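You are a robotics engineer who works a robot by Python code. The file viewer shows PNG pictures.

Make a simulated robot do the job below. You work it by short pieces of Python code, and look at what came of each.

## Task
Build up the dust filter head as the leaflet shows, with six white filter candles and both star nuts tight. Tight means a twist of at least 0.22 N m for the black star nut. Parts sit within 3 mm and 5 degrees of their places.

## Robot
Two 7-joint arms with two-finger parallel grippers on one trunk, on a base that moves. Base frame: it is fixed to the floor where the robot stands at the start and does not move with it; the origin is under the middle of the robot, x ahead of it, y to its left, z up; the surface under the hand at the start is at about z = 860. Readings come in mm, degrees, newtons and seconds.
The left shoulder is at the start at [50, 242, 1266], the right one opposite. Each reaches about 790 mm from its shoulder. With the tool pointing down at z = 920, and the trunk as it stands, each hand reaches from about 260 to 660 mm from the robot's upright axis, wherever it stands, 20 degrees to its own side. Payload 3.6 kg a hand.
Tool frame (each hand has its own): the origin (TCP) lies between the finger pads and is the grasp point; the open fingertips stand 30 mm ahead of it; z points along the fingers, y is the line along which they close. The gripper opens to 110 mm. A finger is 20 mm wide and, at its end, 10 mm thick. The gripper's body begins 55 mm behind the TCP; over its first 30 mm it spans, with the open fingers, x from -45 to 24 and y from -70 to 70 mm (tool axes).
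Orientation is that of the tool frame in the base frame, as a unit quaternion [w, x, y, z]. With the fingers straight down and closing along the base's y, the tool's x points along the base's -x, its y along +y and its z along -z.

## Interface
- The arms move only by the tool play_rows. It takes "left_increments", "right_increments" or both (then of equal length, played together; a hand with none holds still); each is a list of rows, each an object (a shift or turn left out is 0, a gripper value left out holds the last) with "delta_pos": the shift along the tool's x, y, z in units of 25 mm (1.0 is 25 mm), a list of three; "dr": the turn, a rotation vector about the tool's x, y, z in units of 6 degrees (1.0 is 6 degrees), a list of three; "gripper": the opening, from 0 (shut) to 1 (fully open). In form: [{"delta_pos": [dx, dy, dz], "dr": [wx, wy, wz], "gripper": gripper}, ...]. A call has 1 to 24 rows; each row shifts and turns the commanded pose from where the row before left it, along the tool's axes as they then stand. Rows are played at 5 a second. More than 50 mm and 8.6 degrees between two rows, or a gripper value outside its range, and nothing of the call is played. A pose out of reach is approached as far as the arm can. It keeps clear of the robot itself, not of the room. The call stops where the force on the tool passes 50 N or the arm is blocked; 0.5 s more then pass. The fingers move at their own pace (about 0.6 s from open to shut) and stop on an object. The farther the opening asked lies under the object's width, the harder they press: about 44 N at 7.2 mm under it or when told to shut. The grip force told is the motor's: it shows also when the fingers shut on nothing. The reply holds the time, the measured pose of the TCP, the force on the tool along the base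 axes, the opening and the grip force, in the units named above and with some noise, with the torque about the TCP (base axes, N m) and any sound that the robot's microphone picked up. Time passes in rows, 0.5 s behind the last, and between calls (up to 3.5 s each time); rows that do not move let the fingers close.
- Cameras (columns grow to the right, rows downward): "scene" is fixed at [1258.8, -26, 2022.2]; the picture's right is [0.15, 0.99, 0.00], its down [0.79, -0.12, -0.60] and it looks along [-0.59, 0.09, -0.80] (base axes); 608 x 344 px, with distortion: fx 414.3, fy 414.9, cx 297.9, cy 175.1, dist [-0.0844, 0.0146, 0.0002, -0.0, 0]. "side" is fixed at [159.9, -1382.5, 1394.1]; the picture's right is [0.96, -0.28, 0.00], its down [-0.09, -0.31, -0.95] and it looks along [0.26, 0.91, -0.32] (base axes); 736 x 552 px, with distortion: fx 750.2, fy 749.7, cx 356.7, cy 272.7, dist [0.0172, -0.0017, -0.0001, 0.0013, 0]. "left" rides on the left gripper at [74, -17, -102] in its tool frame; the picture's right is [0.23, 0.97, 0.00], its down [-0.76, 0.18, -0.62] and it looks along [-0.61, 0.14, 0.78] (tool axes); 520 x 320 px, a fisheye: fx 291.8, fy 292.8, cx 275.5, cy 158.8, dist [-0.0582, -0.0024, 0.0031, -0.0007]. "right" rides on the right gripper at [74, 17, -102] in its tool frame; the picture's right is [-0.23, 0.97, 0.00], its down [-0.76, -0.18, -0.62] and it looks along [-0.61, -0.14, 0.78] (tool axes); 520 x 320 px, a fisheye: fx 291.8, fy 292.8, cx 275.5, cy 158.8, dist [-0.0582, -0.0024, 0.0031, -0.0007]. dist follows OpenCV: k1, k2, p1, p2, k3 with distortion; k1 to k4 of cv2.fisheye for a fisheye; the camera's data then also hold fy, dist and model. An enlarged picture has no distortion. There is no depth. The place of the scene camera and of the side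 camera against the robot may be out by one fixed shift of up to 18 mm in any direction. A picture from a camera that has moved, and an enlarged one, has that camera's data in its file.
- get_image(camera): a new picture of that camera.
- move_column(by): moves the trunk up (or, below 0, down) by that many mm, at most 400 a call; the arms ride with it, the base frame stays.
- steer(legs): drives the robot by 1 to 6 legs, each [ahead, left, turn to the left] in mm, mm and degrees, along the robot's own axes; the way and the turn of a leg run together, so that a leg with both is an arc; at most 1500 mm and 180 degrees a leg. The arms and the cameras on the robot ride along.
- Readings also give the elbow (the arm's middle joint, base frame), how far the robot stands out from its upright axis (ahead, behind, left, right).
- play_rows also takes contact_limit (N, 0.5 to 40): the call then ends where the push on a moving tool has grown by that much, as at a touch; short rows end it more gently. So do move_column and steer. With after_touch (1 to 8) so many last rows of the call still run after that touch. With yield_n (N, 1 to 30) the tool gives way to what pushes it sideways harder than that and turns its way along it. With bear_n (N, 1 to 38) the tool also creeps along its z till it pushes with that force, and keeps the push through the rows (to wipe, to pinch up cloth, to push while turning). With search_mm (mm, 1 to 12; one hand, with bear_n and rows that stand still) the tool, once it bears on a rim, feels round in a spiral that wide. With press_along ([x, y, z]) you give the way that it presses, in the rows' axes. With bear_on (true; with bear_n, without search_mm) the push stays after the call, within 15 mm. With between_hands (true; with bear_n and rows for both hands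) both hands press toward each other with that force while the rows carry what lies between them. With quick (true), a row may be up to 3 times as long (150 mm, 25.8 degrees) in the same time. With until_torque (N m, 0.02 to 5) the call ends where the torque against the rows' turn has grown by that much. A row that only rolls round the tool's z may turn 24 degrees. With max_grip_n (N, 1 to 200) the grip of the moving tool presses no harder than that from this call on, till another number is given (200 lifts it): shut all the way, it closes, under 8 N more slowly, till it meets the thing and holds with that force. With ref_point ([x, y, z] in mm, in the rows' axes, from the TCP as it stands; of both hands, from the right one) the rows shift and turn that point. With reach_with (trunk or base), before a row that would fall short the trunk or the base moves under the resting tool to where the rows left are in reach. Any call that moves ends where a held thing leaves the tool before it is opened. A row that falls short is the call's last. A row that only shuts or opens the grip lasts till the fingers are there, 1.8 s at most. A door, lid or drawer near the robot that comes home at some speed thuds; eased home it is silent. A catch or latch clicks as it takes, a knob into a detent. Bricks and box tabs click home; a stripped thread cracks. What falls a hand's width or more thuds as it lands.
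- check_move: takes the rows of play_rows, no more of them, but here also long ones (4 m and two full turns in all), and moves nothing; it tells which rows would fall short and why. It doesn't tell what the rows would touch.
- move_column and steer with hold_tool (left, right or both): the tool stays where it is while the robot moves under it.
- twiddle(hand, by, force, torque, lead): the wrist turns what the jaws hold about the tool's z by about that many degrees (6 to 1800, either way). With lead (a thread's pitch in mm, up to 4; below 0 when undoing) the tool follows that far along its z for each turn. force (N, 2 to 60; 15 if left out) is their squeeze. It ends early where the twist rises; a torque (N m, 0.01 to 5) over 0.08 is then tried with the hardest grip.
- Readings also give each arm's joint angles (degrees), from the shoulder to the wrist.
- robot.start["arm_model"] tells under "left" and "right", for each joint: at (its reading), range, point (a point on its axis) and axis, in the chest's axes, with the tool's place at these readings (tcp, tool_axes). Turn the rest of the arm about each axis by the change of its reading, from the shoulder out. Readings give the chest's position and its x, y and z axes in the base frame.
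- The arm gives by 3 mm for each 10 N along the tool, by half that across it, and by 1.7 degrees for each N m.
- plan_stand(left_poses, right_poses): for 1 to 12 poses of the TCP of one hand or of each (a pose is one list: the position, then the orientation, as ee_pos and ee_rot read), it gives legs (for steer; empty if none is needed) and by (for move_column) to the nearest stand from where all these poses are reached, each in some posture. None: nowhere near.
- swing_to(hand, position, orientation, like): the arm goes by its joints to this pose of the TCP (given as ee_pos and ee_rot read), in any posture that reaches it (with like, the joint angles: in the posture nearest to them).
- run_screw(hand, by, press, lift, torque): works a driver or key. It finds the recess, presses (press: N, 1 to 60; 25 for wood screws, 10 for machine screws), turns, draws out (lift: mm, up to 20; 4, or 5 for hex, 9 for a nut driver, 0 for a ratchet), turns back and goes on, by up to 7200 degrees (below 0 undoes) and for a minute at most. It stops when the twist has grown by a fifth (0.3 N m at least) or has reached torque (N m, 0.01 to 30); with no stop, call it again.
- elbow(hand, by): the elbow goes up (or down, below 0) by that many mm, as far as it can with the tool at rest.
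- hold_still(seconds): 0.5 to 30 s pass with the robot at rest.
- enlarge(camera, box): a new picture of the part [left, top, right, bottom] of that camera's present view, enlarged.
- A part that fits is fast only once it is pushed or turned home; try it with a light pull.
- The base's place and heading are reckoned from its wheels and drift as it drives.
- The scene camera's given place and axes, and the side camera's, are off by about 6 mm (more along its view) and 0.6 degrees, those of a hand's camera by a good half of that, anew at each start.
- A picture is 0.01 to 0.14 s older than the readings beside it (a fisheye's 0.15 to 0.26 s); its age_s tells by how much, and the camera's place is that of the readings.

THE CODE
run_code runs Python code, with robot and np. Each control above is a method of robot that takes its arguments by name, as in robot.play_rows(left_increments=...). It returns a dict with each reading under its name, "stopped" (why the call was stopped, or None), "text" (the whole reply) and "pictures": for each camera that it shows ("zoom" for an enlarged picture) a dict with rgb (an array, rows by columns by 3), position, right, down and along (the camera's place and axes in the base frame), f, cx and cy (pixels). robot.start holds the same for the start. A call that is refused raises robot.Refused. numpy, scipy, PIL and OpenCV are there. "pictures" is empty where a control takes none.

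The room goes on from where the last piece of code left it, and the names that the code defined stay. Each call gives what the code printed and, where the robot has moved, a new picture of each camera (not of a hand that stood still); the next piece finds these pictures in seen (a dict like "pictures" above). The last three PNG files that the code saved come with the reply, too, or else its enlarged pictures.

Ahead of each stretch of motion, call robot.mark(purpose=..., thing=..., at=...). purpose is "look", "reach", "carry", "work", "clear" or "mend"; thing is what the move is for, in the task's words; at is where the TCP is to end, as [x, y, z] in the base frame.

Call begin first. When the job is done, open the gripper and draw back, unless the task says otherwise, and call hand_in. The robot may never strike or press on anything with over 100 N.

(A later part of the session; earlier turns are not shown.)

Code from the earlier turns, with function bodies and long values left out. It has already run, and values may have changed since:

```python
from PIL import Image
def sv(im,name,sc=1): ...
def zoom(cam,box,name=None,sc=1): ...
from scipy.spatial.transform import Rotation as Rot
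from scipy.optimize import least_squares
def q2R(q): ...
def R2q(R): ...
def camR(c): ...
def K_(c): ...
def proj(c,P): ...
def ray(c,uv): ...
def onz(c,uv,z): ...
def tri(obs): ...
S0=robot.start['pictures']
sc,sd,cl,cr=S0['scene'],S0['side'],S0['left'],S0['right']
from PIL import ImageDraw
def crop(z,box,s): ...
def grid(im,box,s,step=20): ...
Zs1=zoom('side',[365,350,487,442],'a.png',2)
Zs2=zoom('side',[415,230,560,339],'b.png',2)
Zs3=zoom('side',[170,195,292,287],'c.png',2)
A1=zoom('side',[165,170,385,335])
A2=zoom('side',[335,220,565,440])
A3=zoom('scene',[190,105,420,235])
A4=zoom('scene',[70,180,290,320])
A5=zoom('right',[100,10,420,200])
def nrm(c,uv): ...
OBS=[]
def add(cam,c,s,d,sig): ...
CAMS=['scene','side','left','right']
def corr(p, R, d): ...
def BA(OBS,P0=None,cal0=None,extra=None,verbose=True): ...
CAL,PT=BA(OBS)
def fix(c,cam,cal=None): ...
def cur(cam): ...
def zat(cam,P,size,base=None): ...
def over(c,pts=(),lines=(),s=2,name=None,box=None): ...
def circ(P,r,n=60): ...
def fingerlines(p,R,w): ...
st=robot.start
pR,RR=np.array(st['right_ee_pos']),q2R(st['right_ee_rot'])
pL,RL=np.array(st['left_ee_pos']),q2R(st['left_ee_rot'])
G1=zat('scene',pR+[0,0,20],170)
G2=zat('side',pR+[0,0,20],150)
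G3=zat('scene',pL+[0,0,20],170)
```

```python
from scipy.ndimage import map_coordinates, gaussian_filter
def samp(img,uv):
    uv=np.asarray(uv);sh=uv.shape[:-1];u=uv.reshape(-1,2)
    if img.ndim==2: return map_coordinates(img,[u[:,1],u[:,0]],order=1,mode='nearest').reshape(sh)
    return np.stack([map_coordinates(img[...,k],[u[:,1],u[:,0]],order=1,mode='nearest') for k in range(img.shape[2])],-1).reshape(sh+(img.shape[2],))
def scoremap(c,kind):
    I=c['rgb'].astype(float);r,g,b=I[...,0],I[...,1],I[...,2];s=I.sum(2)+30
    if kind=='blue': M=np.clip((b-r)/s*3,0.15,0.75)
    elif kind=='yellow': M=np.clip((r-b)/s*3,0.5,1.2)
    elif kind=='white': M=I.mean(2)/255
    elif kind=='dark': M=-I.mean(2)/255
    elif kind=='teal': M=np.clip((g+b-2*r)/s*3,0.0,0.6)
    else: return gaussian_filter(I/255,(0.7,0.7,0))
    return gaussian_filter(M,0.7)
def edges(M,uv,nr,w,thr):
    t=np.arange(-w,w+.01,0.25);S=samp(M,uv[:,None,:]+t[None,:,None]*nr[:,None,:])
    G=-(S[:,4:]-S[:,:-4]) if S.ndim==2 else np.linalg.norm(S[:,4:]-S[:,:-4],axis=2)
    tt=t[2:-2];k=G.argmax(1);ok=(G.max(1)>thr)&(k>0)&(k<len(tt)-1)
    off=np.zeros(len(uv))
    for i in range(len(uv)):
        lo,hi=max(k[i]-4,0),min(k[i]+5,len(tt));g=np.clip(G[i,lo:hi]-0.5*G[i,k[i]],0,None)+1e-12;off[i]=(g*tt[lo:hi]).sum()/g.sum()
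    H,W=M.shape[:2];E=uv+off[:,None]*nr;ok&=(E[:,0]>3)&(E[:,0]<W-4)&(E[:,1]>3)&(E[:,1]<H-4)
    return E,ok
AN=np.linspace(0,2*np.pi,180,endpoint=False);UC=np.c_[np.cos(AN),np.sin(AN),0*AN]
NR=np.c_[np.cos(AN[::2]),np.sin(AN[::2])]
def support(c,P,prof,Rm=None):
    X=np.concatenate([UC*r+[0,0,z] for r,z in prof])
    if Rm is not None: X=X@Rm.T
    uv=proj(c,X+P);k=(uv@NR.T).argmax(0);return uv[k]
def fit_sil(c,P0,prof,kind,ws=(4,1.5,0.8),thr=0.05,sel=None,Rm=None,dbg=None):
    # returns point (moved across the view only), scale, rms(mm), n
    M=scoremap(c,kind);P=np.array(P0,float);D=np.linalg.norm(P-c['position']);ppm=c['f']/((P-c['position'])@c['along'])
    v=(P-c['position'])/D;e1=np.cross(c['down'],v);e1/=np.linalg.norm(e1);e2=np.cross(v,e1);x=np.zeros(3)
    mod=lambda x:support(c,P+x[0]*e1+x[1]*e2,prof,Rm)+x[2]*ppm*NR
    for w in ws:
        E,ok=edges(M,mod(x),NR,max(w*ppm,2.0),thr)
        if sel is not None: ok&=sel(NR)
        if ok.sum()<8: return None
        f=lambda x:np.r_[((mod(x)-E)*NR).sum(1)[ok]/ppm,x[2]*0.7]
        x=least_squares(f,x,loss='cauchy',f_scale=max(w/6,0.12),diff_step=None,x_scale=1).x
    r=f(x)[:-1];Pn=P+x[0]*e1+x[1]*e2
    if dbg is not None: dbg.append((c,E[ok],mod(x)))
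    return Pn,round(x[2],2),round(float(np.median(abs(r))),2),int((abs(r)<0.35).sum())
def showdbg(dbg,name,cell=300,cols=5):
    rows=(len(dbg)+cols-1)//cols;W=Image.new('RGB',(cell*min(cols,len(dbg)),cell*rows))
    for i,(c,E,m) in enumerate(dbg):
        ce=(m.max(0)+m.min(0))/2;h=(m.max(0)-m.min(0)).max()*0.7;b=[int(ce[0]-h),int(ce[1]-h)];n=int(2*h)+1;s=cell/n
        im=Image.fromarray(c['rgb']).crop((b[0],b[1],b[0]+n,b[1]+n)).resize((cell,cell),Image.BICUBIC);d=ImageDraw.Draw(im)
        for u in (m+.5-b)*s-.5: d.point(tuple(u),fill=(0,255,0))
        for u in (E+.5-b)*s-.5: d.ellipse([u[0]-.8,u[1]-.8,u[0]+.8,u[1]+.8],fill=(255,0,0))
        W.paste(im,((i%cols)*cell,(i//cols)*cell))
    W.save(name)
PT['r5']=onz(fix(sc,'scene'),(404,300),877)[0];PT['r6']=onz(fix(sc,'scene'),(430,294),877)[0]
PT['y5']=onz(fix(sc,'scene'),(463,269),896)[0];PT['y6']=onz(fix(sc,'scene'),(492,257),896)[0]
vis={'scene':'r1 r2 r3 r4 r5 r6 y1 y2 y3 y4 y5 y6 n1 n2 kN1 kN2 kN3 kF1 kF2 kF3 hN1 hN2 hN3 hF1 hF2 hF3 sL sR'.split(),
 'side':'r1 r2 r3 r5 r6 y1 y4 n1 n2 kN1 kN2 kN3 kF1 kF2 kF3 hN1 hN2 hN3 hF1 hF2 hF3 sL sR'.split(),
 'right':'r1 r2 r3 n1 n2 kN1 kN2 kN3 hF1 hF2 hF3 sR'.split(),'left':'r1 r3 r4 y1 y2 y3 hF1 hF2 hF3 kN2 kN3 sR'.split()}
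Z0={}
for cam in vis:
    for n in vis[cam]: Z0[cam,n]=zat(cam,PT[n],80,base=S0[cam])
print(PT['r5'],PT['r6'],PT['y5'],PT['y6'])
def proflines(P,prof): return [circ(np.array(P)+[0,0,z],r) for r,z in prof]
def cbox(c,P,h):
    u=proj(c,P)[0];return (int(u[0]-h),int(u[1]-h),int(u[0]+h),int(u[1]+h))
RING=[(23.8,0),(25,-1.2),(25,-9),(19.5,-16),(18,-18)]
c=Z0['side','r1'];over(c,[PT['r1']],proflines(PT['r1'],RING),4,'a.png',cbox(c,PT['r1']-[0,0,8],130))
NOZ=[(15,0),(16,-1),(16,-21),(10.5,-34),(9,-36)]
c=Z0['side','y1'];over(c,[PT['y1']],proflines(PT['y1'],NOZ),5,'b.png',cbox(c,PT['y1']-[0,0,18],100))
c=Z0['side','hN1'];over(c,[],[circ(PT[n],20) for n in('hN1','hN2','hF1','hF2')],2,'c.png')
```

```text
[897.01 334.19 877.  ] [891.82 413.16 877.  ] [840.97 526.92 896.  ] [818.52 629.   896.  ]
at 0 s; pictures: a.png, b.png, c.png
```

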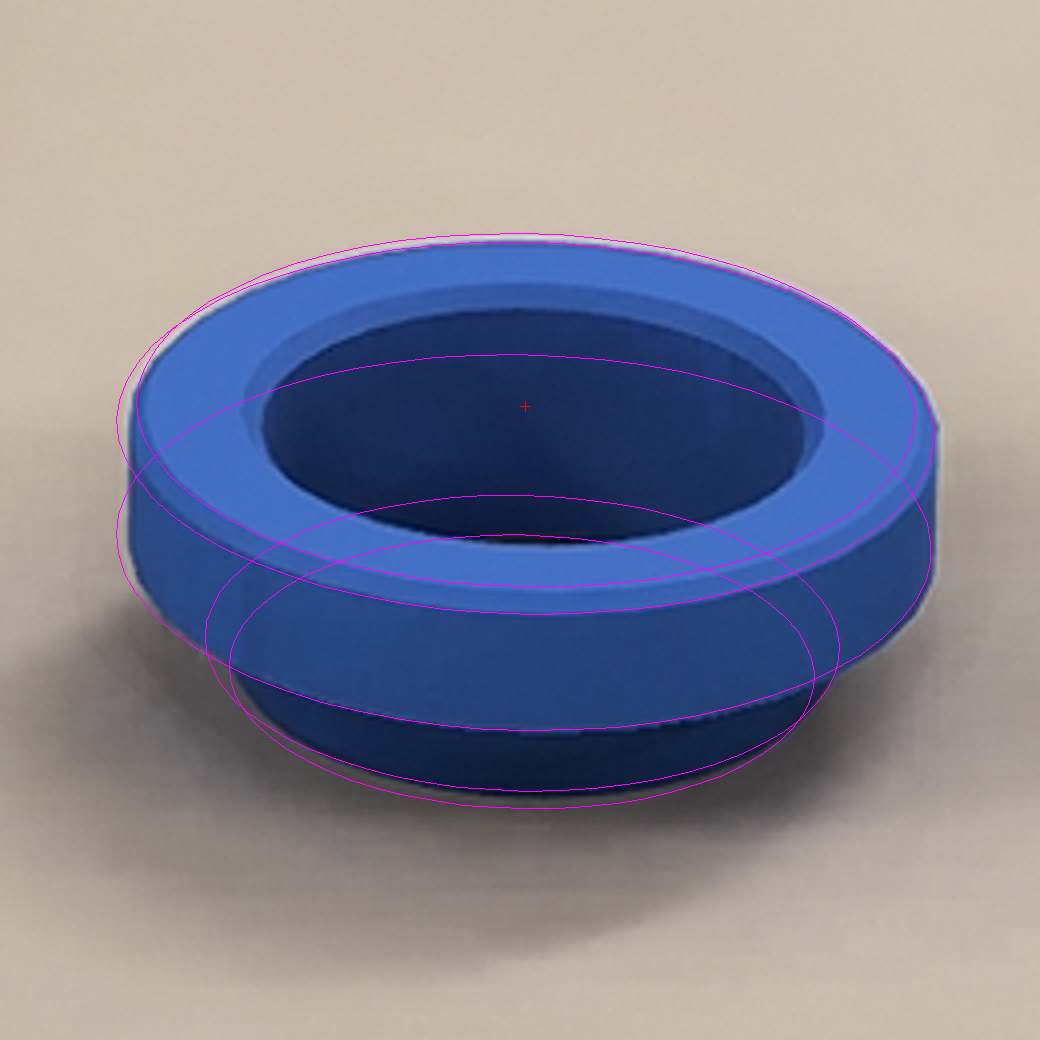

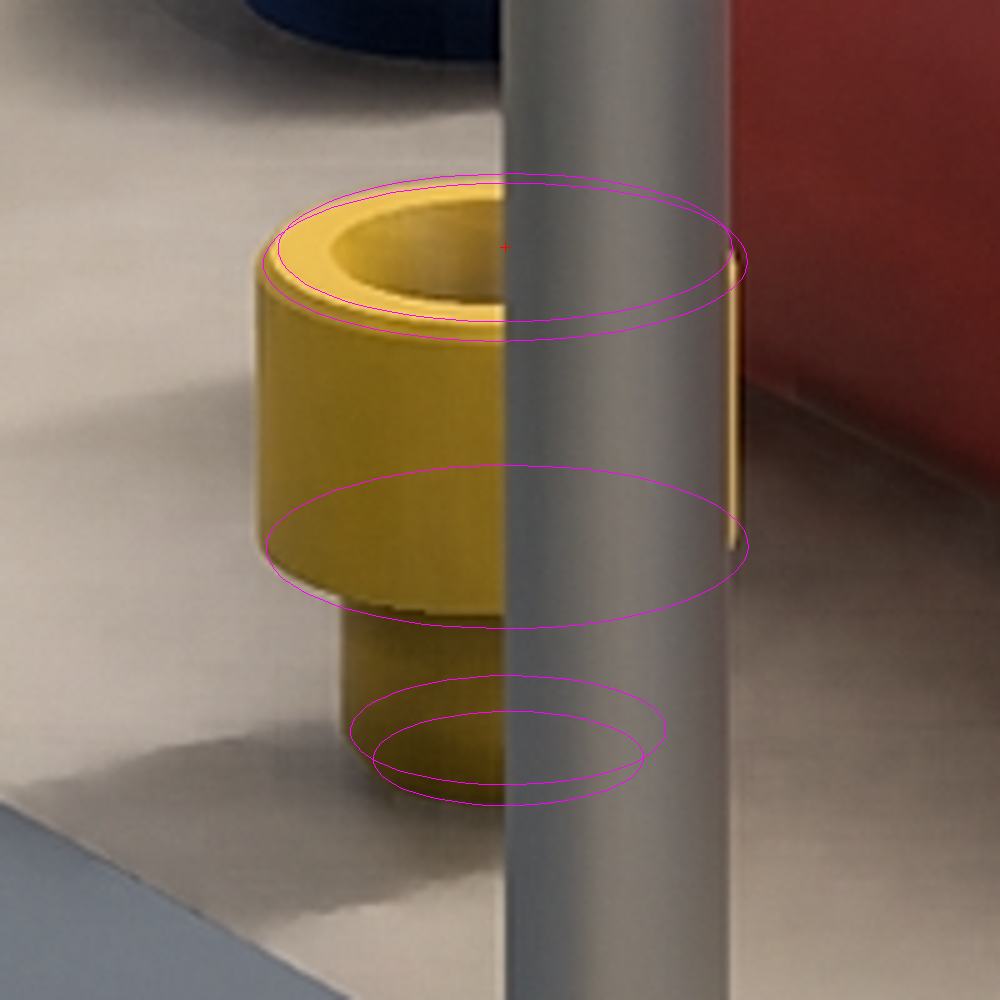

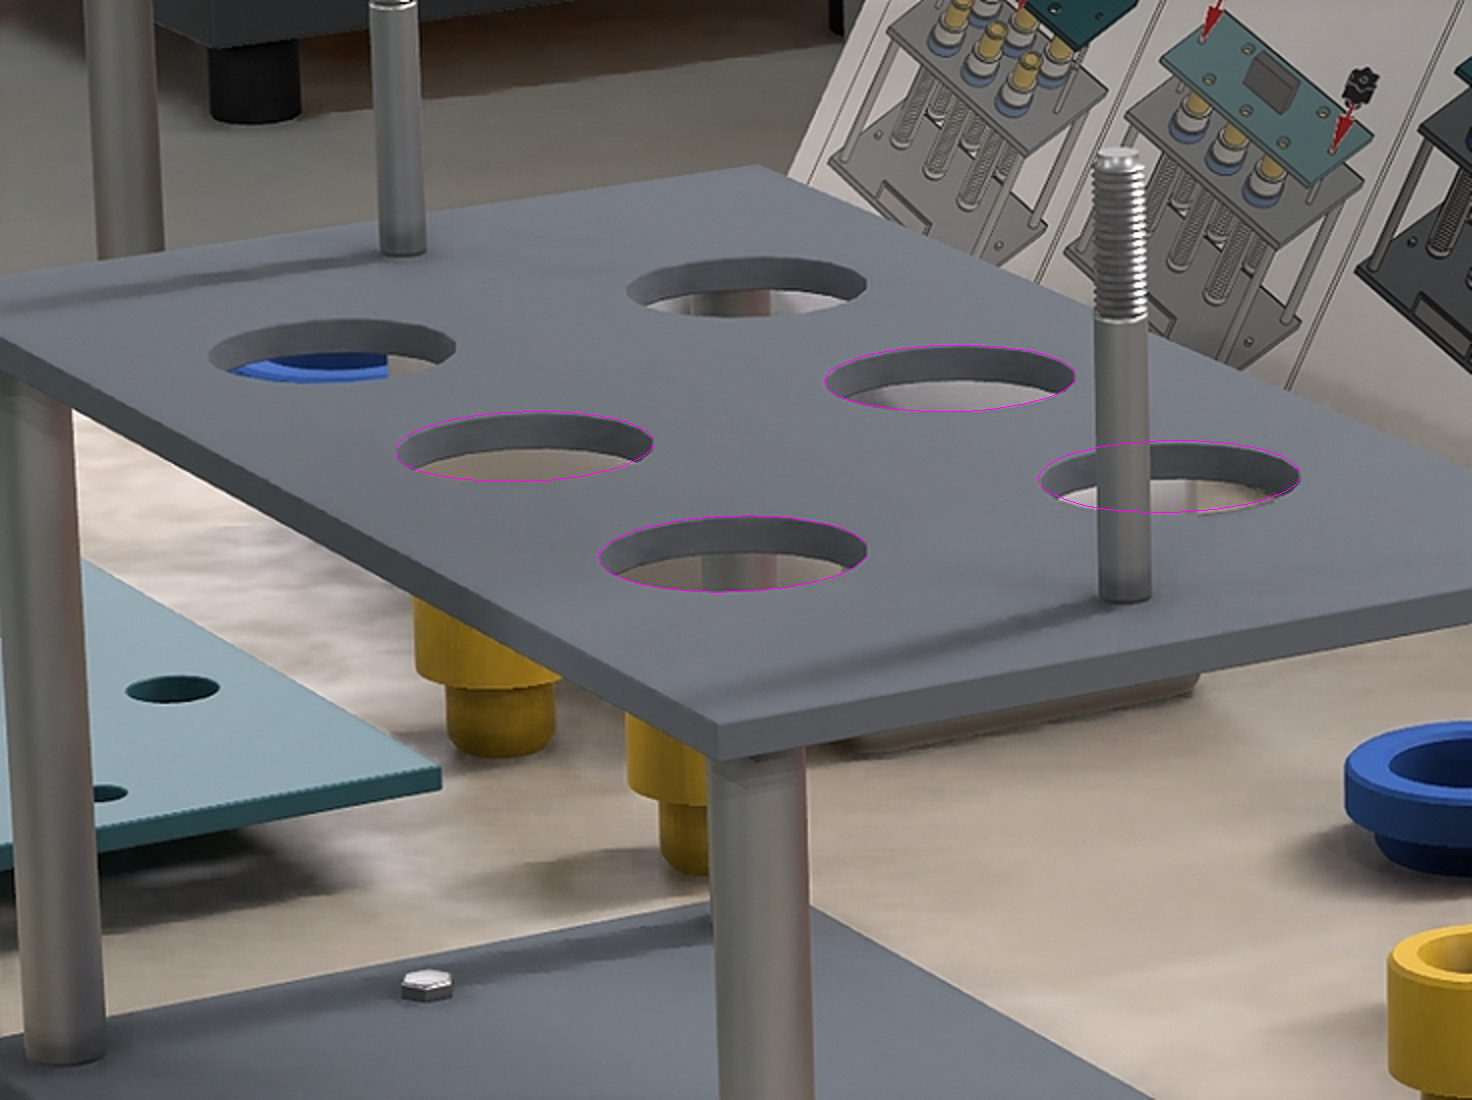

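```python
RING=[(23.8,0),(24.9,-1.1),(24.9,-9),(19.4,-15.5),(17.9,-17)]
NOZ=[(14.9,0),(15.9,-1),(15.9,-20),(10.4,-34),(8.8,-36)]
KHEAD=[(20.8,0),(21.9,-1.1),(21.9,-15)]
def fitpart(c,n,P,dbg=None,ws=(4,1.5,0.8),kind=None):
    k=kind or n[0]
    if k=='r': return fit_sil(c,P,RING,'blue',ws=ws,dbg=dbg)
    if k=='y': return fit_sil(c,P,NOZ,'yellow',ws=ws,dbg=dbg)
    if k=='h': return fit_sil(c,P,[(20,0)],'rgb',ws=(2.5,1.2,.7),thr=0.012,dbg=dbg)
    if k=='n': return fit_sil(c,P,[(4.2,0)],'rgb',ws=(2.,1.,.6),thr=0.02,dbg=dbg)
    if k=='k': return fit_sil(c,P,KHEAD,'rgb',ws=(3,1.2,.7),thr=0.03,dbg=dbg)
F0={};dbgs={c:[] for c in CAMS}
for (cam,n),c in Z0.items():
    if n[0]=='s': continue
    r=fitpart(c,n,PT[n],dbgs[cam]);F0[cam,n]=r
    print(cam,n,None if r is None else (r[0]-PT[n],r[1:]))
showdbg(dbgs['scene'],'a.png',220,7);showdbg(dbgs['side'],'b.png',220,7);showdbg(dbgs['right']+dbgs['left'],'c.png',220,7)
```

```text
scene r1 (array([ 0.09, -1.14,  0.36]), (np.float64(-0.26), 0.07, 90))
scene r2 (array([-0.43, -0.48,  0.35]), (np.float64(-0.24), 0.03, 73))
scene r3 (array([-0.94,  0.53,  0.63]), (np.float64(-0.21), 0.06, 84))
scene r4 (array([-0.47,  0.97,  0.78]), (np.float64(-0.23), 0.06, 90))
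scene r5 (array([ 0.44, -0.34, -0.25]), (np.float64(-0.23), 0.05, 87))
scene r6 (array([-0.02,  1.98,  0.78]), (np.float64(-0.25), 0.05, 90))
scene y1 (array([-1.  , -0.26,  0.64]), (np.float64(-0.34), 0.14, 84))
scene y2 (array([-0.69,  0.43,  0.58]), (np.float64(-0.57), 0.11, 77))
scene y3 (array([-0.51,  0.54,  0.51]), (np.float64(-0.58), 0.11, 76))
scene y4 (array([-0.14,  1.34,  0.73]), (np.float64(-0.6), 0.09, 87))
scene y5 (array([ 1.89,  0.25, -0.58]), (np.float64(-0.52), 0.1, 83))
scene y6 (array([ 2.46,  0.44, -0.71]), (np.float64(-0.54), 0.1, 86))
scene n1 (array([ 0.25, -0.3 , -0.02]), (np.float64(0.02), 0.02, 90))
scene n2 (array([ 0.14, -0.16, -0.06]), (np.float64(0.03), 0.03, 90))
scene kN1 (array([-0.55, -1.22,  0.62]), (np.float64(-0.78), 0.08, 88))
scene kN2 (array([-0.47, -0.96,  0.45]), (np.float64(-0.75), 0.07, 90))
scene kN3 (array([-0.35, -0.11,  0.22]), (np.float64(-0.78), 0.09, 84))
scene kF1 (array([-0.67, -1.33,  0.64]), (np.float64(-0.71), 0.06, 89))
scene kF2 (array([-0.77, -1.  ,  0.56]), (np.float64(-0.7), 0.07, 88))
scene kF3 (array([-0.41, -0.42,  0.26]), (np.float64(-0.68), 0.05, 82))
scene hN1 (array([-0.16,  0.26,  0.11]), (np.float64(-0.11), 0.07, 81))
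scene hN2 (array([-0.09, -0.1 ,  0.08]), (np.float64(-0.16), 0.09, 84))
scene hN3 (array([-0.18, -0.15,  0.15]), (np.float64(-0.12), 0.1, 82))
scene hF1 (array([ 0.14,  0.27, -0.13]), (np.float64(-0.06), 0.06, 90))
scene hF2 (array([-0.22,  0.09,  0.17]), (np.float64(-0.1), 0.07, 90))
scene hF3 (array([-0.16,  0.5 ,  0.16]), (np.float64(-0.11), 0.06, 88))
side r1 (array([ 0.4 , -0.29, -0.28]), (np.float64(-0.17), 0.05, 90))
side r2 (array([0.5 , 0.15, 0.77]), (np.float64(-0.18), 0.06, 90))
side r3 (array([0.24, 0.43, 1.49]), (np.float64(-0.11), 0.07, 45))
side r5 (array([-0.21, -0.3 , -1.34]), (np.float64(-0.23), 0.09, 72))
side r6 (array([-1.76,  0.49, -0.82]), (np.float64(-0.38), 0.05, 75))
side y1 (array([-0.16,  0.05,  0.01]), (np.float64(0.02), 0.1, 43))
side y4 (array([-0.5 ,  0.16,  0.52]), (np.float64(-0.67), 0.07, 39))
side n1 (array([ 0.55, -0.29, -0.07]), (np.float64(0.07), 0.02, 90))
side n2 (array([ 0.44, -0.21, -0.18]), (np.float64(0.05), 0.02, 90))
side kN1 (array([0.54, 0.12, 1.11]), (np.float64(-0.77), 0.03, 90))
side kN2 (array([0.56, 0.05, 0.91]), (np.float64(-0.77), 0.04, 89))
side kN3 (array([0.14, 0.23, 0.91]), (np.float64(-0.77), 0.04, 82))
side kF1 (array([0.42, 0.07, 0.86]), (np.float64(-0.78), 0.04, 90))
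side kF2 (array([0.24, 0.19, 0.94]), (np.float64(-0.78), 0.03, 90))
side kF3 (array([0.32, 0.18, 1.05]), (np.float64(-0.79), 0.03, 89))
side hN1 (array([-0.04, -0.01, -0.04]), (np.float64(-0.11), 0.06, 89))
side hN2 (array([-0.02, -0.09, -0.34]), (np.float64(-0.12), 0.05, 89))
side hN3 (array([ 0.11, -0.02, -0.03]), (np.float64(-0.14), 0.04, 89))
side hF1 (array([ 0.11, -0.15, -0.42]), (np.float64(-0.12), 0.05, 83))
side hF2 (array([-0.04, -0.03, -0.15]), (np.float64(-0.11), 0.05, 89))
side hF3 (array([-0.17, -0.01, -0.16]), (np.float64(-0.13), 0.05, 89))
right r1 (array([-0.05, -1.1 ,  0.51]), (np.float64(-0.11), 0.03, 90))
right r2 (array([1.35, 0.03, 0.71]), (np.float64(-0.06), 0.03, 90))
right r3 (array([1.76, 1.49, 2.21]), (np.float64(-0.2), 0.07, 89))
right n1 (array([ 0.02, -0.58,  0.46]), (np.float64(0.09), 0.02, 90))
right n2 (array([0.74, 0.27, 0.14]), (np.float64(0.1), 0.02, 90))
right kN1 (array([ 1.46, -0.83,  1.75]), (np.float64(-0.69), 0.06, 80))
right kN2 (array([ 1.6 , -0.4 ,  1.67]), (np.float64(-0.7), 0.05, 85))
right kN3 (array([1.48, 0.5 , 1.59]), (np.float64(-0.72), 0.05, 83))
right hF1 (array([ 0.51, -0.18,  0.09]), (np.float64(-1.52), 0.16, 53))
right hF2 (array([ 1.01, -0.08,  0.23]), (np.float64(-1.6), 0.16, 43))
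right hF3 (array([1.05, 1.28, 1.46]), (np.float64(-0.15), 0.1, 86))
left r1 (array([ 0.56, -0.82,  1.08]), (np.float64(-1.05), 0.12, 80))
left r3 (array([2.35, 1.03, 1.08]), (np.float64(-0.16), 0.04, 89))
left r4 (array([1.07, 2.49, 1.85]), (np.float64(-0.19), 0.05, 90))
left y1 (array([ 1.13, -0.02,  0.45]), (np.float64(-0.16), 0.04, 64))
left y2 (array([1.52, 1.15, 0.37]), (np.float64(-0.05), 0.05, 74))
left y3 (array([1.58, 1.54, 0.58]), (np.float64(0.03), 0.08, 84))
left hF1 (array([1.28, 0.36, 0.2 ]), (np.float64(-0.02), 0.08, 78))
left hF2 (array([ 0.34,  1.41, -0.49]), (np.float64(-0.79), 0.11, 54))
left hF3 (array([ 0.23,  1.67, -0.35]), (np.float64(-0.6), 0.09, 55))
left kN2 (array([ 1.9 , -0.65,  2.24]), (np.float64(-0.73), 0.09, 74))
left kN3 (array([ 2.02, -0.04,  1.68]), (np.float64(-0.69), 0.09, 44))
at 0 s; pictures: a.png, b.png, c.png
```

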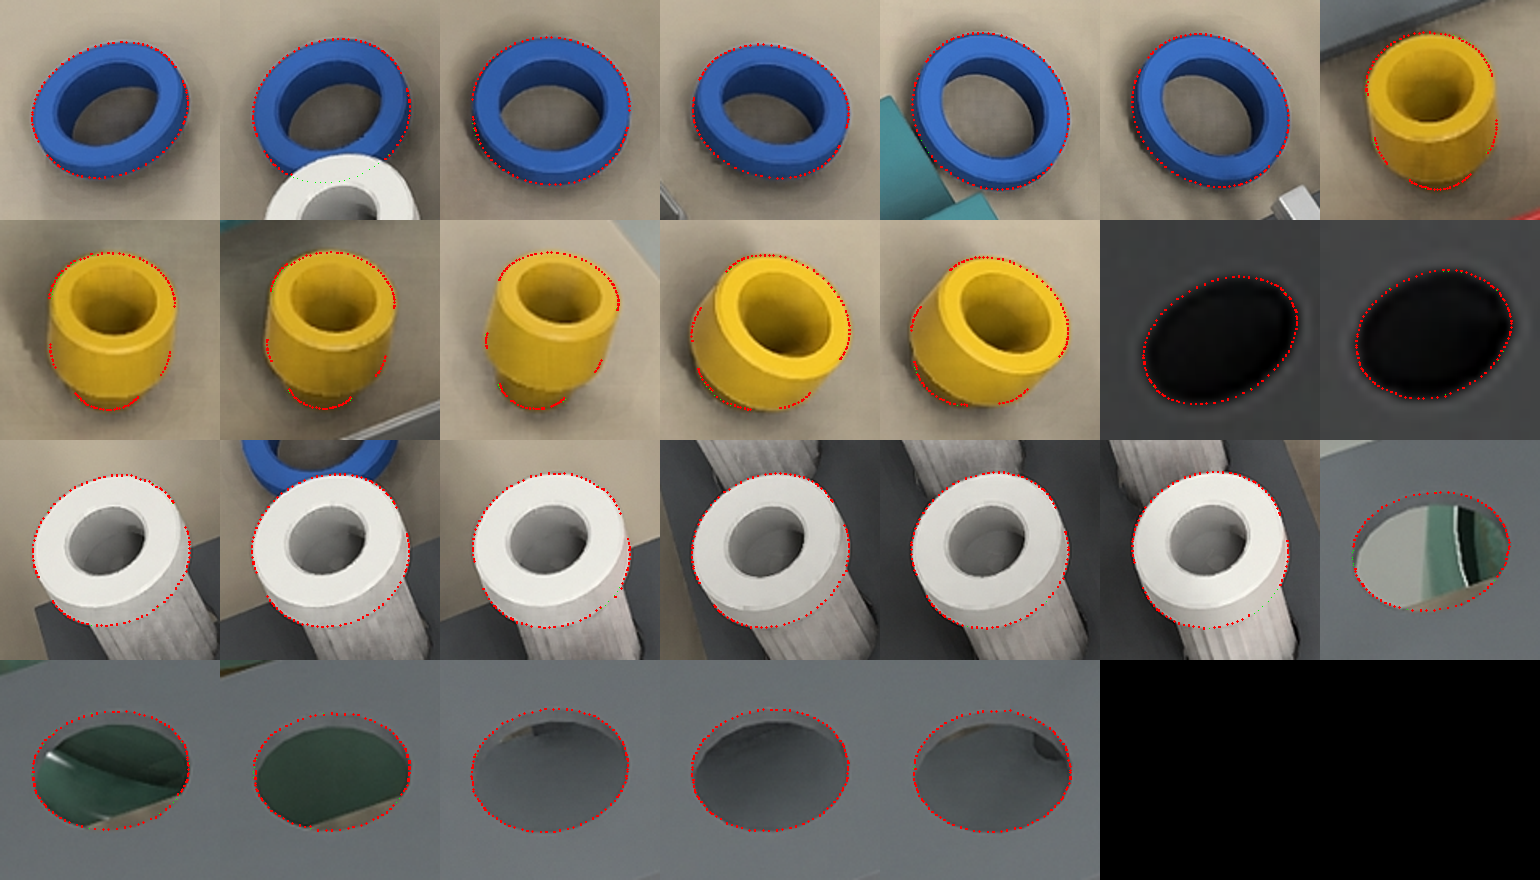

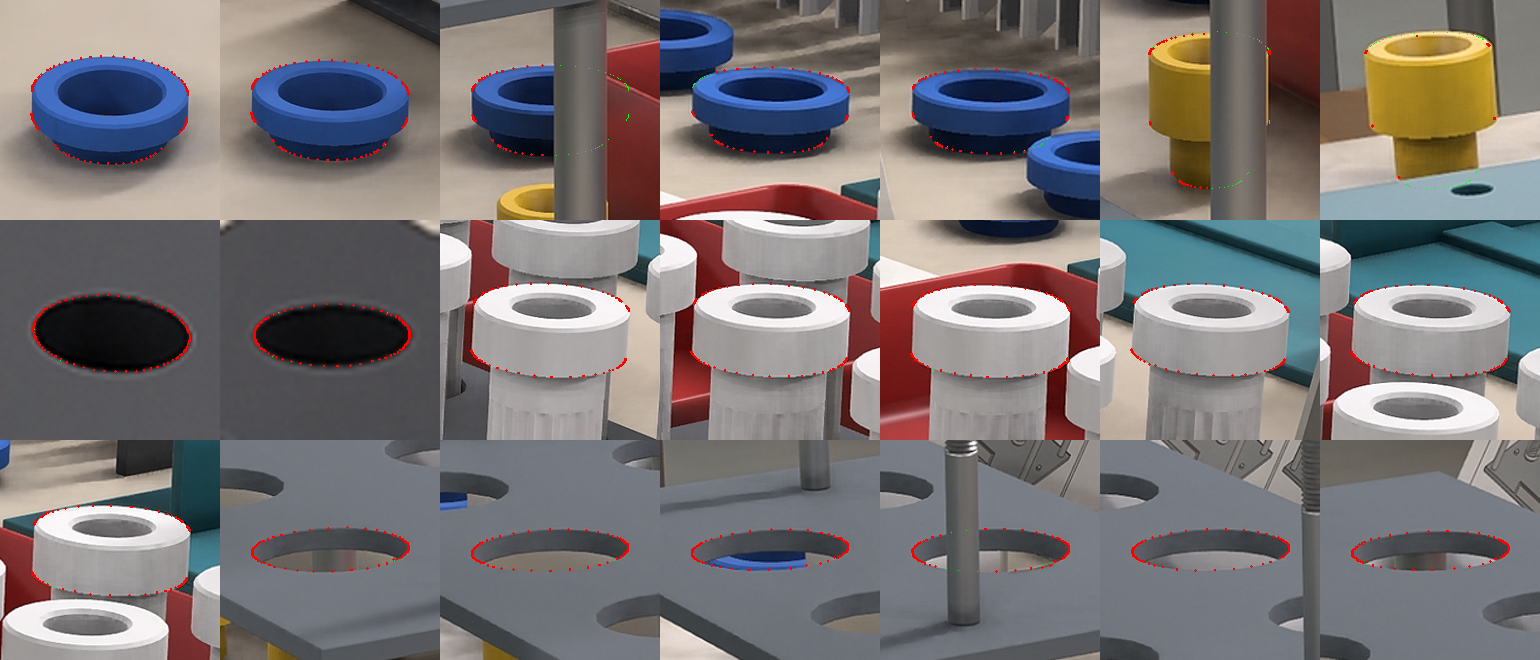

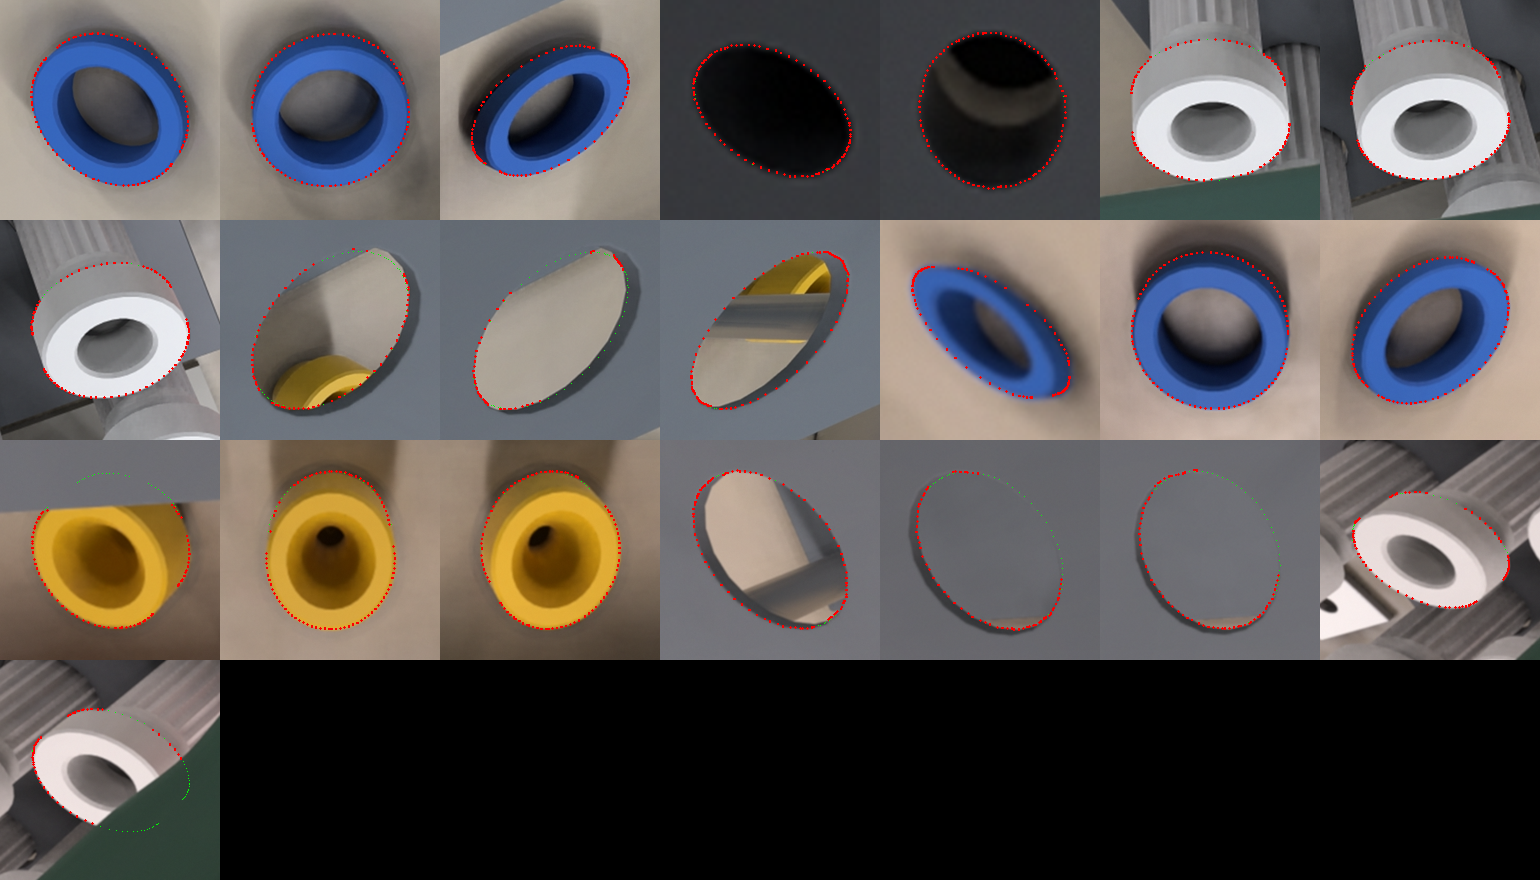

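```python
for i in range(4):
    r=robot.get_image(camera='right');c=r['pictures']['right'];print(r.keys() if i==0 else '',c['position'],c['along'].tolist(),r.get('right_ee_pos'),r.get('right_ee_rot'))
def fit_prof(keys,mk,x0,kind,thr):
    data=[]
    for cam,n in keys:
        c=Z0[cam,n];P=F0[cam,n][0];ppm=c['f']/((P-c['position'])@c['along'])
        d=[];r=fit_sil(c,P,mk(x0),kind,ws=(1.5,1.),thr=thr,dbg=d)
        E,ok=edges(scoremap(c,kind),d[0][2],NR,max(1.0*ppm,2),thr)
        v=(P-c['position']);v/=np.linalg.norm(v);e1=np.cross(c['down'],v);e1/=np.linalg.norm(e1);e2=np.cross(v,e1)
        data.append((c,r[0],e1,e2,E,ok,ppm))
    m=len(x0)
    def f(x):
        return np.concatenate([((support(c,P+x[m+2*i]*e1+x[m+2*i+1]*e2,mk(x[:m]))-E)*NR).sum(1)[ok]/ppm for i,(c,P,e1,e2,E,ok,ppm) in enumerate(data)]+[(x[:m]-x0)*0.3])
    s=least_squares(f,np.r_[x0,np.zeros(2*len(data))],loss='cauchy',f_scale=0.15);print(s.x[:m],np.median(abs(s.fun)));return mk(s.x[:m])
RING=fit_prof([('side','r1'),('side','r2'),('scene','r1'),('scene','r3'),('right','r1'),('right','r2'),('left','r3'),('left','r4')],lambda x:[(x[0]-x[1],0),(x[0],-x[1]),(x[0],-x[2]),(19.4,-x[3]+1.5),(17.9,-x[3])],np.array([24.8,1.1,9,17]),'blue',.05)
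KHEAD=fit_prof([(c,n) for c in('side','scene') for n in('kN1','kN2','kF1','kF3')]+[('right','kN1'),('right','kN2')],lambda x:[(x[0]-x[1],0),(x[0],-x[1]),(x[0],-x[2])],np.array([21.1,1.1,14]),'rgb',.03)
NOZ=fit_prof([('scene','y2'),('scene','y4'),('scene','y5'),('scene','y6'),('left','y2'),('left','y3'),('side','y1'),('side','y4')],lambda x:[(x[0]-x[1],0),(x[0],-x[1]),(x[0],-x[2]),(10.4,-x[3]+2),(8.6,-x[3])],np.array([15.6,1.,20,35.5]),'yellow',.05)
GL=fix(zoom('left',[60,180,200,250]),'left');GL2=fix(zoom('left',[360,220,470,290]),'left')
GR=fix(zoom('right',[90,220,200,290]),'right');GR2=fix(zoom('right',[340,180,470,260]),'right')
W=Image.new('RGB',(1040,1040))
for i,c in enumerate((GL,GL2,GR,GR2)): W.paste(Image.fromarray(c['rgb']),((i%2)*520,(i//2)*520))
W.save('a.png')
```

```text
dict_keys(['stopped', 'text', 'taken', 'pictures']) [ 371.4 -244.4 1295.8] [0.6051, -0.1413, -0.7835] None None
 [ 371.4 -244.4 1295.8] [0.6051, -0.1413, -0.7835] None None
 [ 371.4 -244.4 1295.8] [0.6051, -0.1413, -0.7835] None None
 [ 371.4 -244.4 1295.8] [0.6051, -0.1413, -0.7835] None None
[24.7   0.62  8.51 16.52] 0.05472949332400493
[21.32  0.97 13.76] 0.037902120805491345
[15.72  1.03 18.67 34.21] 0.09086468920393562
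at 0 s; pictures: a.png
```

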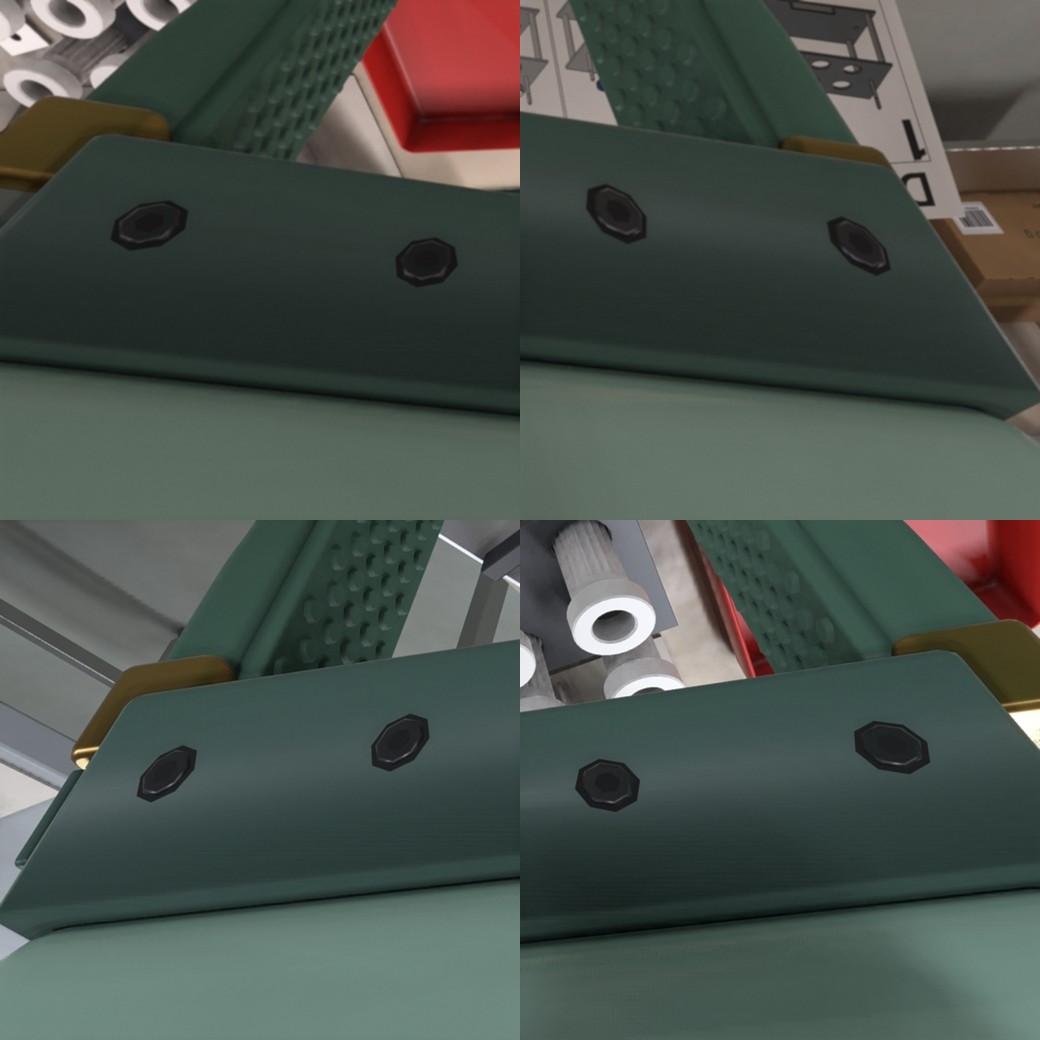

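```python
RING=[(23.9,0),(24.75,-0.9),(24.75,-8.8),(19.4,-15.3),(17.9,-16.8)]
NOZ=[(14.7,0),(15.75,-1),(15.75,-19),(10.4,-32.6),(8.6,-34.6)]
def mkobs(c,n,P=None,uv=None,sig=0.15,shot=None,tool=None):
    p,R=c['raw']
    if uv is None: uv=proj(c,P)[0]; D=np.linalg.norm(P-c['position'])
    else: D=P
    return dict(cam=c['cam'],p=p,R=R,n=n,v=nrm(c,uv),sig=sig/D,shot=shot,tool=tool)
def toolfeat(g,n,w):
    # n: ('rail',sx,k) k in 0..3 along +y ; ('br',sx,sy) ; ('tip',sx,sy)
    a,b1,b2,zs,c_,d,zb=g
    if n[0]=='rail': return np.array([n[1]*a,[-b2,-b1,b1,b2][n[2]],zs])
    if n[0]=='br': return np.array([n[1]*c_,n[2]*(w/2+d),zb])
    if n[0]=='tip': return np.array([n[1]*10,n[2]*w/2,30])
    if n[0]=='pt': return np.array(n[1:])
GP=np.array([24,28,51,-64,5,15,-48.])
def BA2(OBS,P0,shots,extra=None,verbose=True,out=0.6):
    names=sorted({o['n'] for o in OBS if not o['tool']}); ix={n:i for i,n in enumerate(names)}
    sn=sorted(shots);sx={s:i for i,s in enumerate(sn)};ns=len(sn)
    c0=np.concatenate([np.r_[CAL[c][:3],CAL[c][3:]*1e3] for c in CAMS]+[CAL['sh']])
    x0=np.r_[c0,GP,np.zeros(6*ns),np.ravel([P0[n] for n in names])];o0=34+6*ns
    ci=np.array([CAMS.index(o['cam']) for o in OBS]); pi=np.array([ix.get(o['n'],0) for o in OBS])
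    p=np.array([o['p'] for o in OBS]);R=np.array([o['R'] for o in OBS]);v=np.array([o['v'] for o in OBS]);sg=np.array([o['sig'] for o in OBS])
    e1=np.cross([0,1,0],v);e1/=np.linalg.norm(e1,axis=1)[:,None];e2=np.cross(v,e1)
    ti=[i for i,o in enumerate(OBS) if o['tool']]
    hi=np.array([i for i,o in enumerate(OBS) if o['cam'] in('left','right') and not o['tool']],int);hs=np.array([sx[OBS[i]['shot']] for i in hi],int)
    sp=np.array([shots[s][0] for s in sn])
    def f(x,raw=False):
        d=x[:24].reshape(4,6);sh=x[24:27];g=x[27:34];S=x[34:o0].reshape(-1,6);X=x[o0:].reshape(-1,3)[pi]
        SR=Rot.from_rotvec(S[:,3:]*1e-3).as_matrix()
        for i in ti:
            o=OBS[i];tp,tR,w=shots[o['shot']];q=tR@toolfeat(g,o['n'],w);k=sx[o['shot']]
            X[i]=tp+(q if ci[i]>=2 else SR[k]@q+S[k,:3])
        X[hi]=np.einsum('nji,nj->ni',SR[hs],X[hi]-sp[hs]-S[hs,:3])+sp[hs]
        dR=Rot.from_rotvec(d[:,3:]*1e-3).as_matrix()
        Y=np.einsum('nij,nj->ni',R,X-p-sh*(ci<2)[:,None])-d[ci,:3]
        Y=np.einsum('nij,nj->ni',dR[ci],Y);D=np.linalg.norm(Y,axis=1);Y/=D[:,None]
        r=np.c_[(Y*e1).sum(1),(Y*e2).sum(1)]
        if raw: return r*D[:,None]
        pr=np.r_[(d[:2]/[4,4,7,7,7,7]).ravel(),(d[2:]/[2,2,3,4,4,4]).ravel(),sh/10,(g-GP)/10,(S/[.15,.15,.15,.8,.8,.8]).ravel()]
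        ex=extra({n:x[o0+3*i:o0+3*i+3] for n,i in ix.items()}) if extra else []
        return np.r_[(r/sg[:,None]).ravel(),pr,ex]
    s=least_squares(f,x0,loss='soft_l1',f_scale=2,max_nfev=60)
    x=s.x;d=x[:24].reshape(4,6).copy();d[:,3:]*=1e-3
    cal={c:d[i] for i,c in enumerate(CAMS)};cal['sh']=x[24:27];cal['g']=x[27:34]
    P={n:x[o0:].reshape(-1,3)[i] for n,i in ix.items()};rr=f(x,True)
    if verbose:
        for i,c in enumerate(CAMS): print(c,x[6*i:6*i+6],'rms mm',np.sqrt((rr[ci==i]**2).mean()).round(2))
        print('shift',x[24:27],'g',x[27:34],'cost',round(s.cost,1))
        for k in sn: print(' shot',k,x[34+6*sx[k]:40+6*sx[k]])
        for o,r in zip(OBS,rr):
            if np.linalg.norm(r)>out: print('  out',o['cam'],o['n'],o['shot'],r)
    return cal,P
SHOTS={'L0':(pL,RL,110.0),'R0':(pR,RR,110.0)}
O2=[]
bad={('right','hF1'),('right','hF2'),('left','hF2'),('left','hF3'),('left','r1'),('left','kN3')}
for (cam,n),c in Z0.items():
    if n[0]=='s' or (cam,n) in bad: continue
    r=fitpart(c,n,F0[cam,n][0],ws=(1.5,.8))
    O2.append(mkobs(c,n,r[0],sig=(0.12 if n[0] in'hnk' else 0.2)*(1 if r[3]>70 else 2.5),shot={'left':'L0','right':'R0'}.get(cam)))
U=lambda uv,s:(np.array(uv)+.5)/s-.5
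for c,s,D,shot,sx_,lst,sig in [(G1,2.4,1100,'R0',-1,{0:(429,376),1:(540,365),2:(807,339),3:(917,328)},.3),(G3,2.4,1100,'L0',-1,{0:(512,342),1:(617,332),2:(873,309),3:(977,299)},.3),
   (G2,2,1150,'R0',1,{3:(497,194),2:(532,207),1:(622,247),0:(662,263)},.3),
   (GL,1,70,'L0',1,{0:(149.5,225),1:(426.5,262)},.06),(GL2,1,80,'L0',1,{2:(96.5,213),3:(339,246)},.06),
   (GR,1,80,'R0',1,{0:(166.5,253.5),1:(400.5,222.5)},.06),(GR2,1,70,'R0',1,{2:(87.5,265),3:(372,227.5)},.06)]:
    for k,uv in lst.items(): O2.append(mkobs(c,('rail',sx_,k),D,U(uv,s),sig,shot,True))
O2+=[mkobs(G2,('br',1,-1),1100,U((851,407),2),.25,'R0',True),mkobs(G2,('br',-1,-1),1100,U((934,404),2),.25,'R0',True)]
def level(P):
    e=[]
    for k,s in(('h',.05),('r',.1),('y',.15),('k',.15),('n',.1)):
        z=np.array([p[2] for n,p in P.items() if n[0]==k and len(n)<=3])
        if len(z): e+=list((z-z.mean())/s)
    return np.array(e)
CAL2,PT2=BA2(O2,PT,SHOTS,level)
for n,p in PT2.items(): print(n,p,p-PT[n])
```

```text
scene [ 0.91  1.32 -6.3  -2.59 -5.99  2.72] rms mm 0.05
side [-2.94  3.09 -2.28  2.02  0.33 -3.  ] rms mm 0.11
left [ 3.02  1.58  2.18  4.9   3.36 -3.27] rms mm 0.07
right [-1.99 -2.01 -4.62  4.93 -3.07  3.7 ] rms mm 0.02
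shift [ -5.4   -1.31 -13.15] g [ 22.89  25.14  45.85 -65.1    5.39  16.83 -49.53] cost 15.4
 shot L0 [-0.06 -0.04  0.09  0.06 -0.3  -0.37]
 shot R0 [ 0.06  0.04 -0.09  0.13 -0.05 -0.14]
hF1 [ 474.81  -92.95 1001.32] [0.51 2.01 0.69]
hF2 [ 455.53  -25.68 1001.32] [0.4  2.15 1.2 ]
hF3 [ 436.21   41.26 1001.31] [0.46 2.9  1.17]
hN1 [ 401.96 -113.73 1001.32] [-0.12  2.07  0.88]
hN2 [ 382.63  -46.77 1001.32] [-0.04  2.03  0.76]
hN3 [ 363.37   20.35 1001.32] [0.22 2.33 1.17]
kF1 [ 776.69 -277.09  990.37] [ 1.18 -0.85  2.19]
kF2 [ 758.47 -213.84  990.36] [ 1.23 -0.22  2.3 ]
kF3 [ 740.37 -150.55  990.34] [1.76 0.66 2.3 ]
kN1 [ 713.42 -295.3   990.34] [ 1.03 -0.64  2.19]
kN2 [ 695.2  -232.06  990.35] [ 1.27 -0.11  2.02]
kN3 [ 677.12 -168.73  990.32] [1.34 1.01 1.82]
n1 [ 517.53 -567.7   883.81] [-0.27 -0.93 -0.21]
n2 [ 463.75 -292.08  883.83] [0.29 0.71 0.12]
r1 [ 484.3  -445.74  878.63] [-0.4  -1.05 -0.11]
r2 [ 591.1  -257.29  878.63] [0.94 0.48 1.47]
r3 [587.75 127.32 878.62] [1.8  2.73 2.95]
r4 [435.2  478.48 878.61] [2.09 4.77 2.33]
r5 [901.13 336.36 878.61] [4.12 2.16 1.61]
r6 [895.29 418.37 878.61] [3.47 5.2  1.61]
y1 [542.23 -32.6  897.57] [0.4  1.61 0.84]
y2 [450.99 159.13 897.57] [1.26 3.05 1.81]
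y3 [426.21 241.54 897.53] [1.65 3.42 2.06]
y4 [270.02 486.23 897.56] [1.38 5.83 1.32]
y5 [846.85 530.23 897.56] [5.89 3.31 1.56]
y6 [825.27 632.75 897.56] [6.75 3.75 1.56]
at 0 s; pictures: none, as the robot has not moved
```

```python
CAL=CAL2;GP=CAL['g'].copy();PT.update(PT2)
B1=fix(zoom('scene',[380,0,608,344]),'scene');sv(B1['rgb'],'a.png',2.6)
B2=fix(zoom('side',[90,80,330,380]),'side');sv(B2['rgb'],'b.png',2)
B3=fix(zoom('side',[0,300,440,552]),'side');sv(B3['rgb'],'c.png',2)
```

```text
at 0 s; pictures: a.png, b.png, c.png
```

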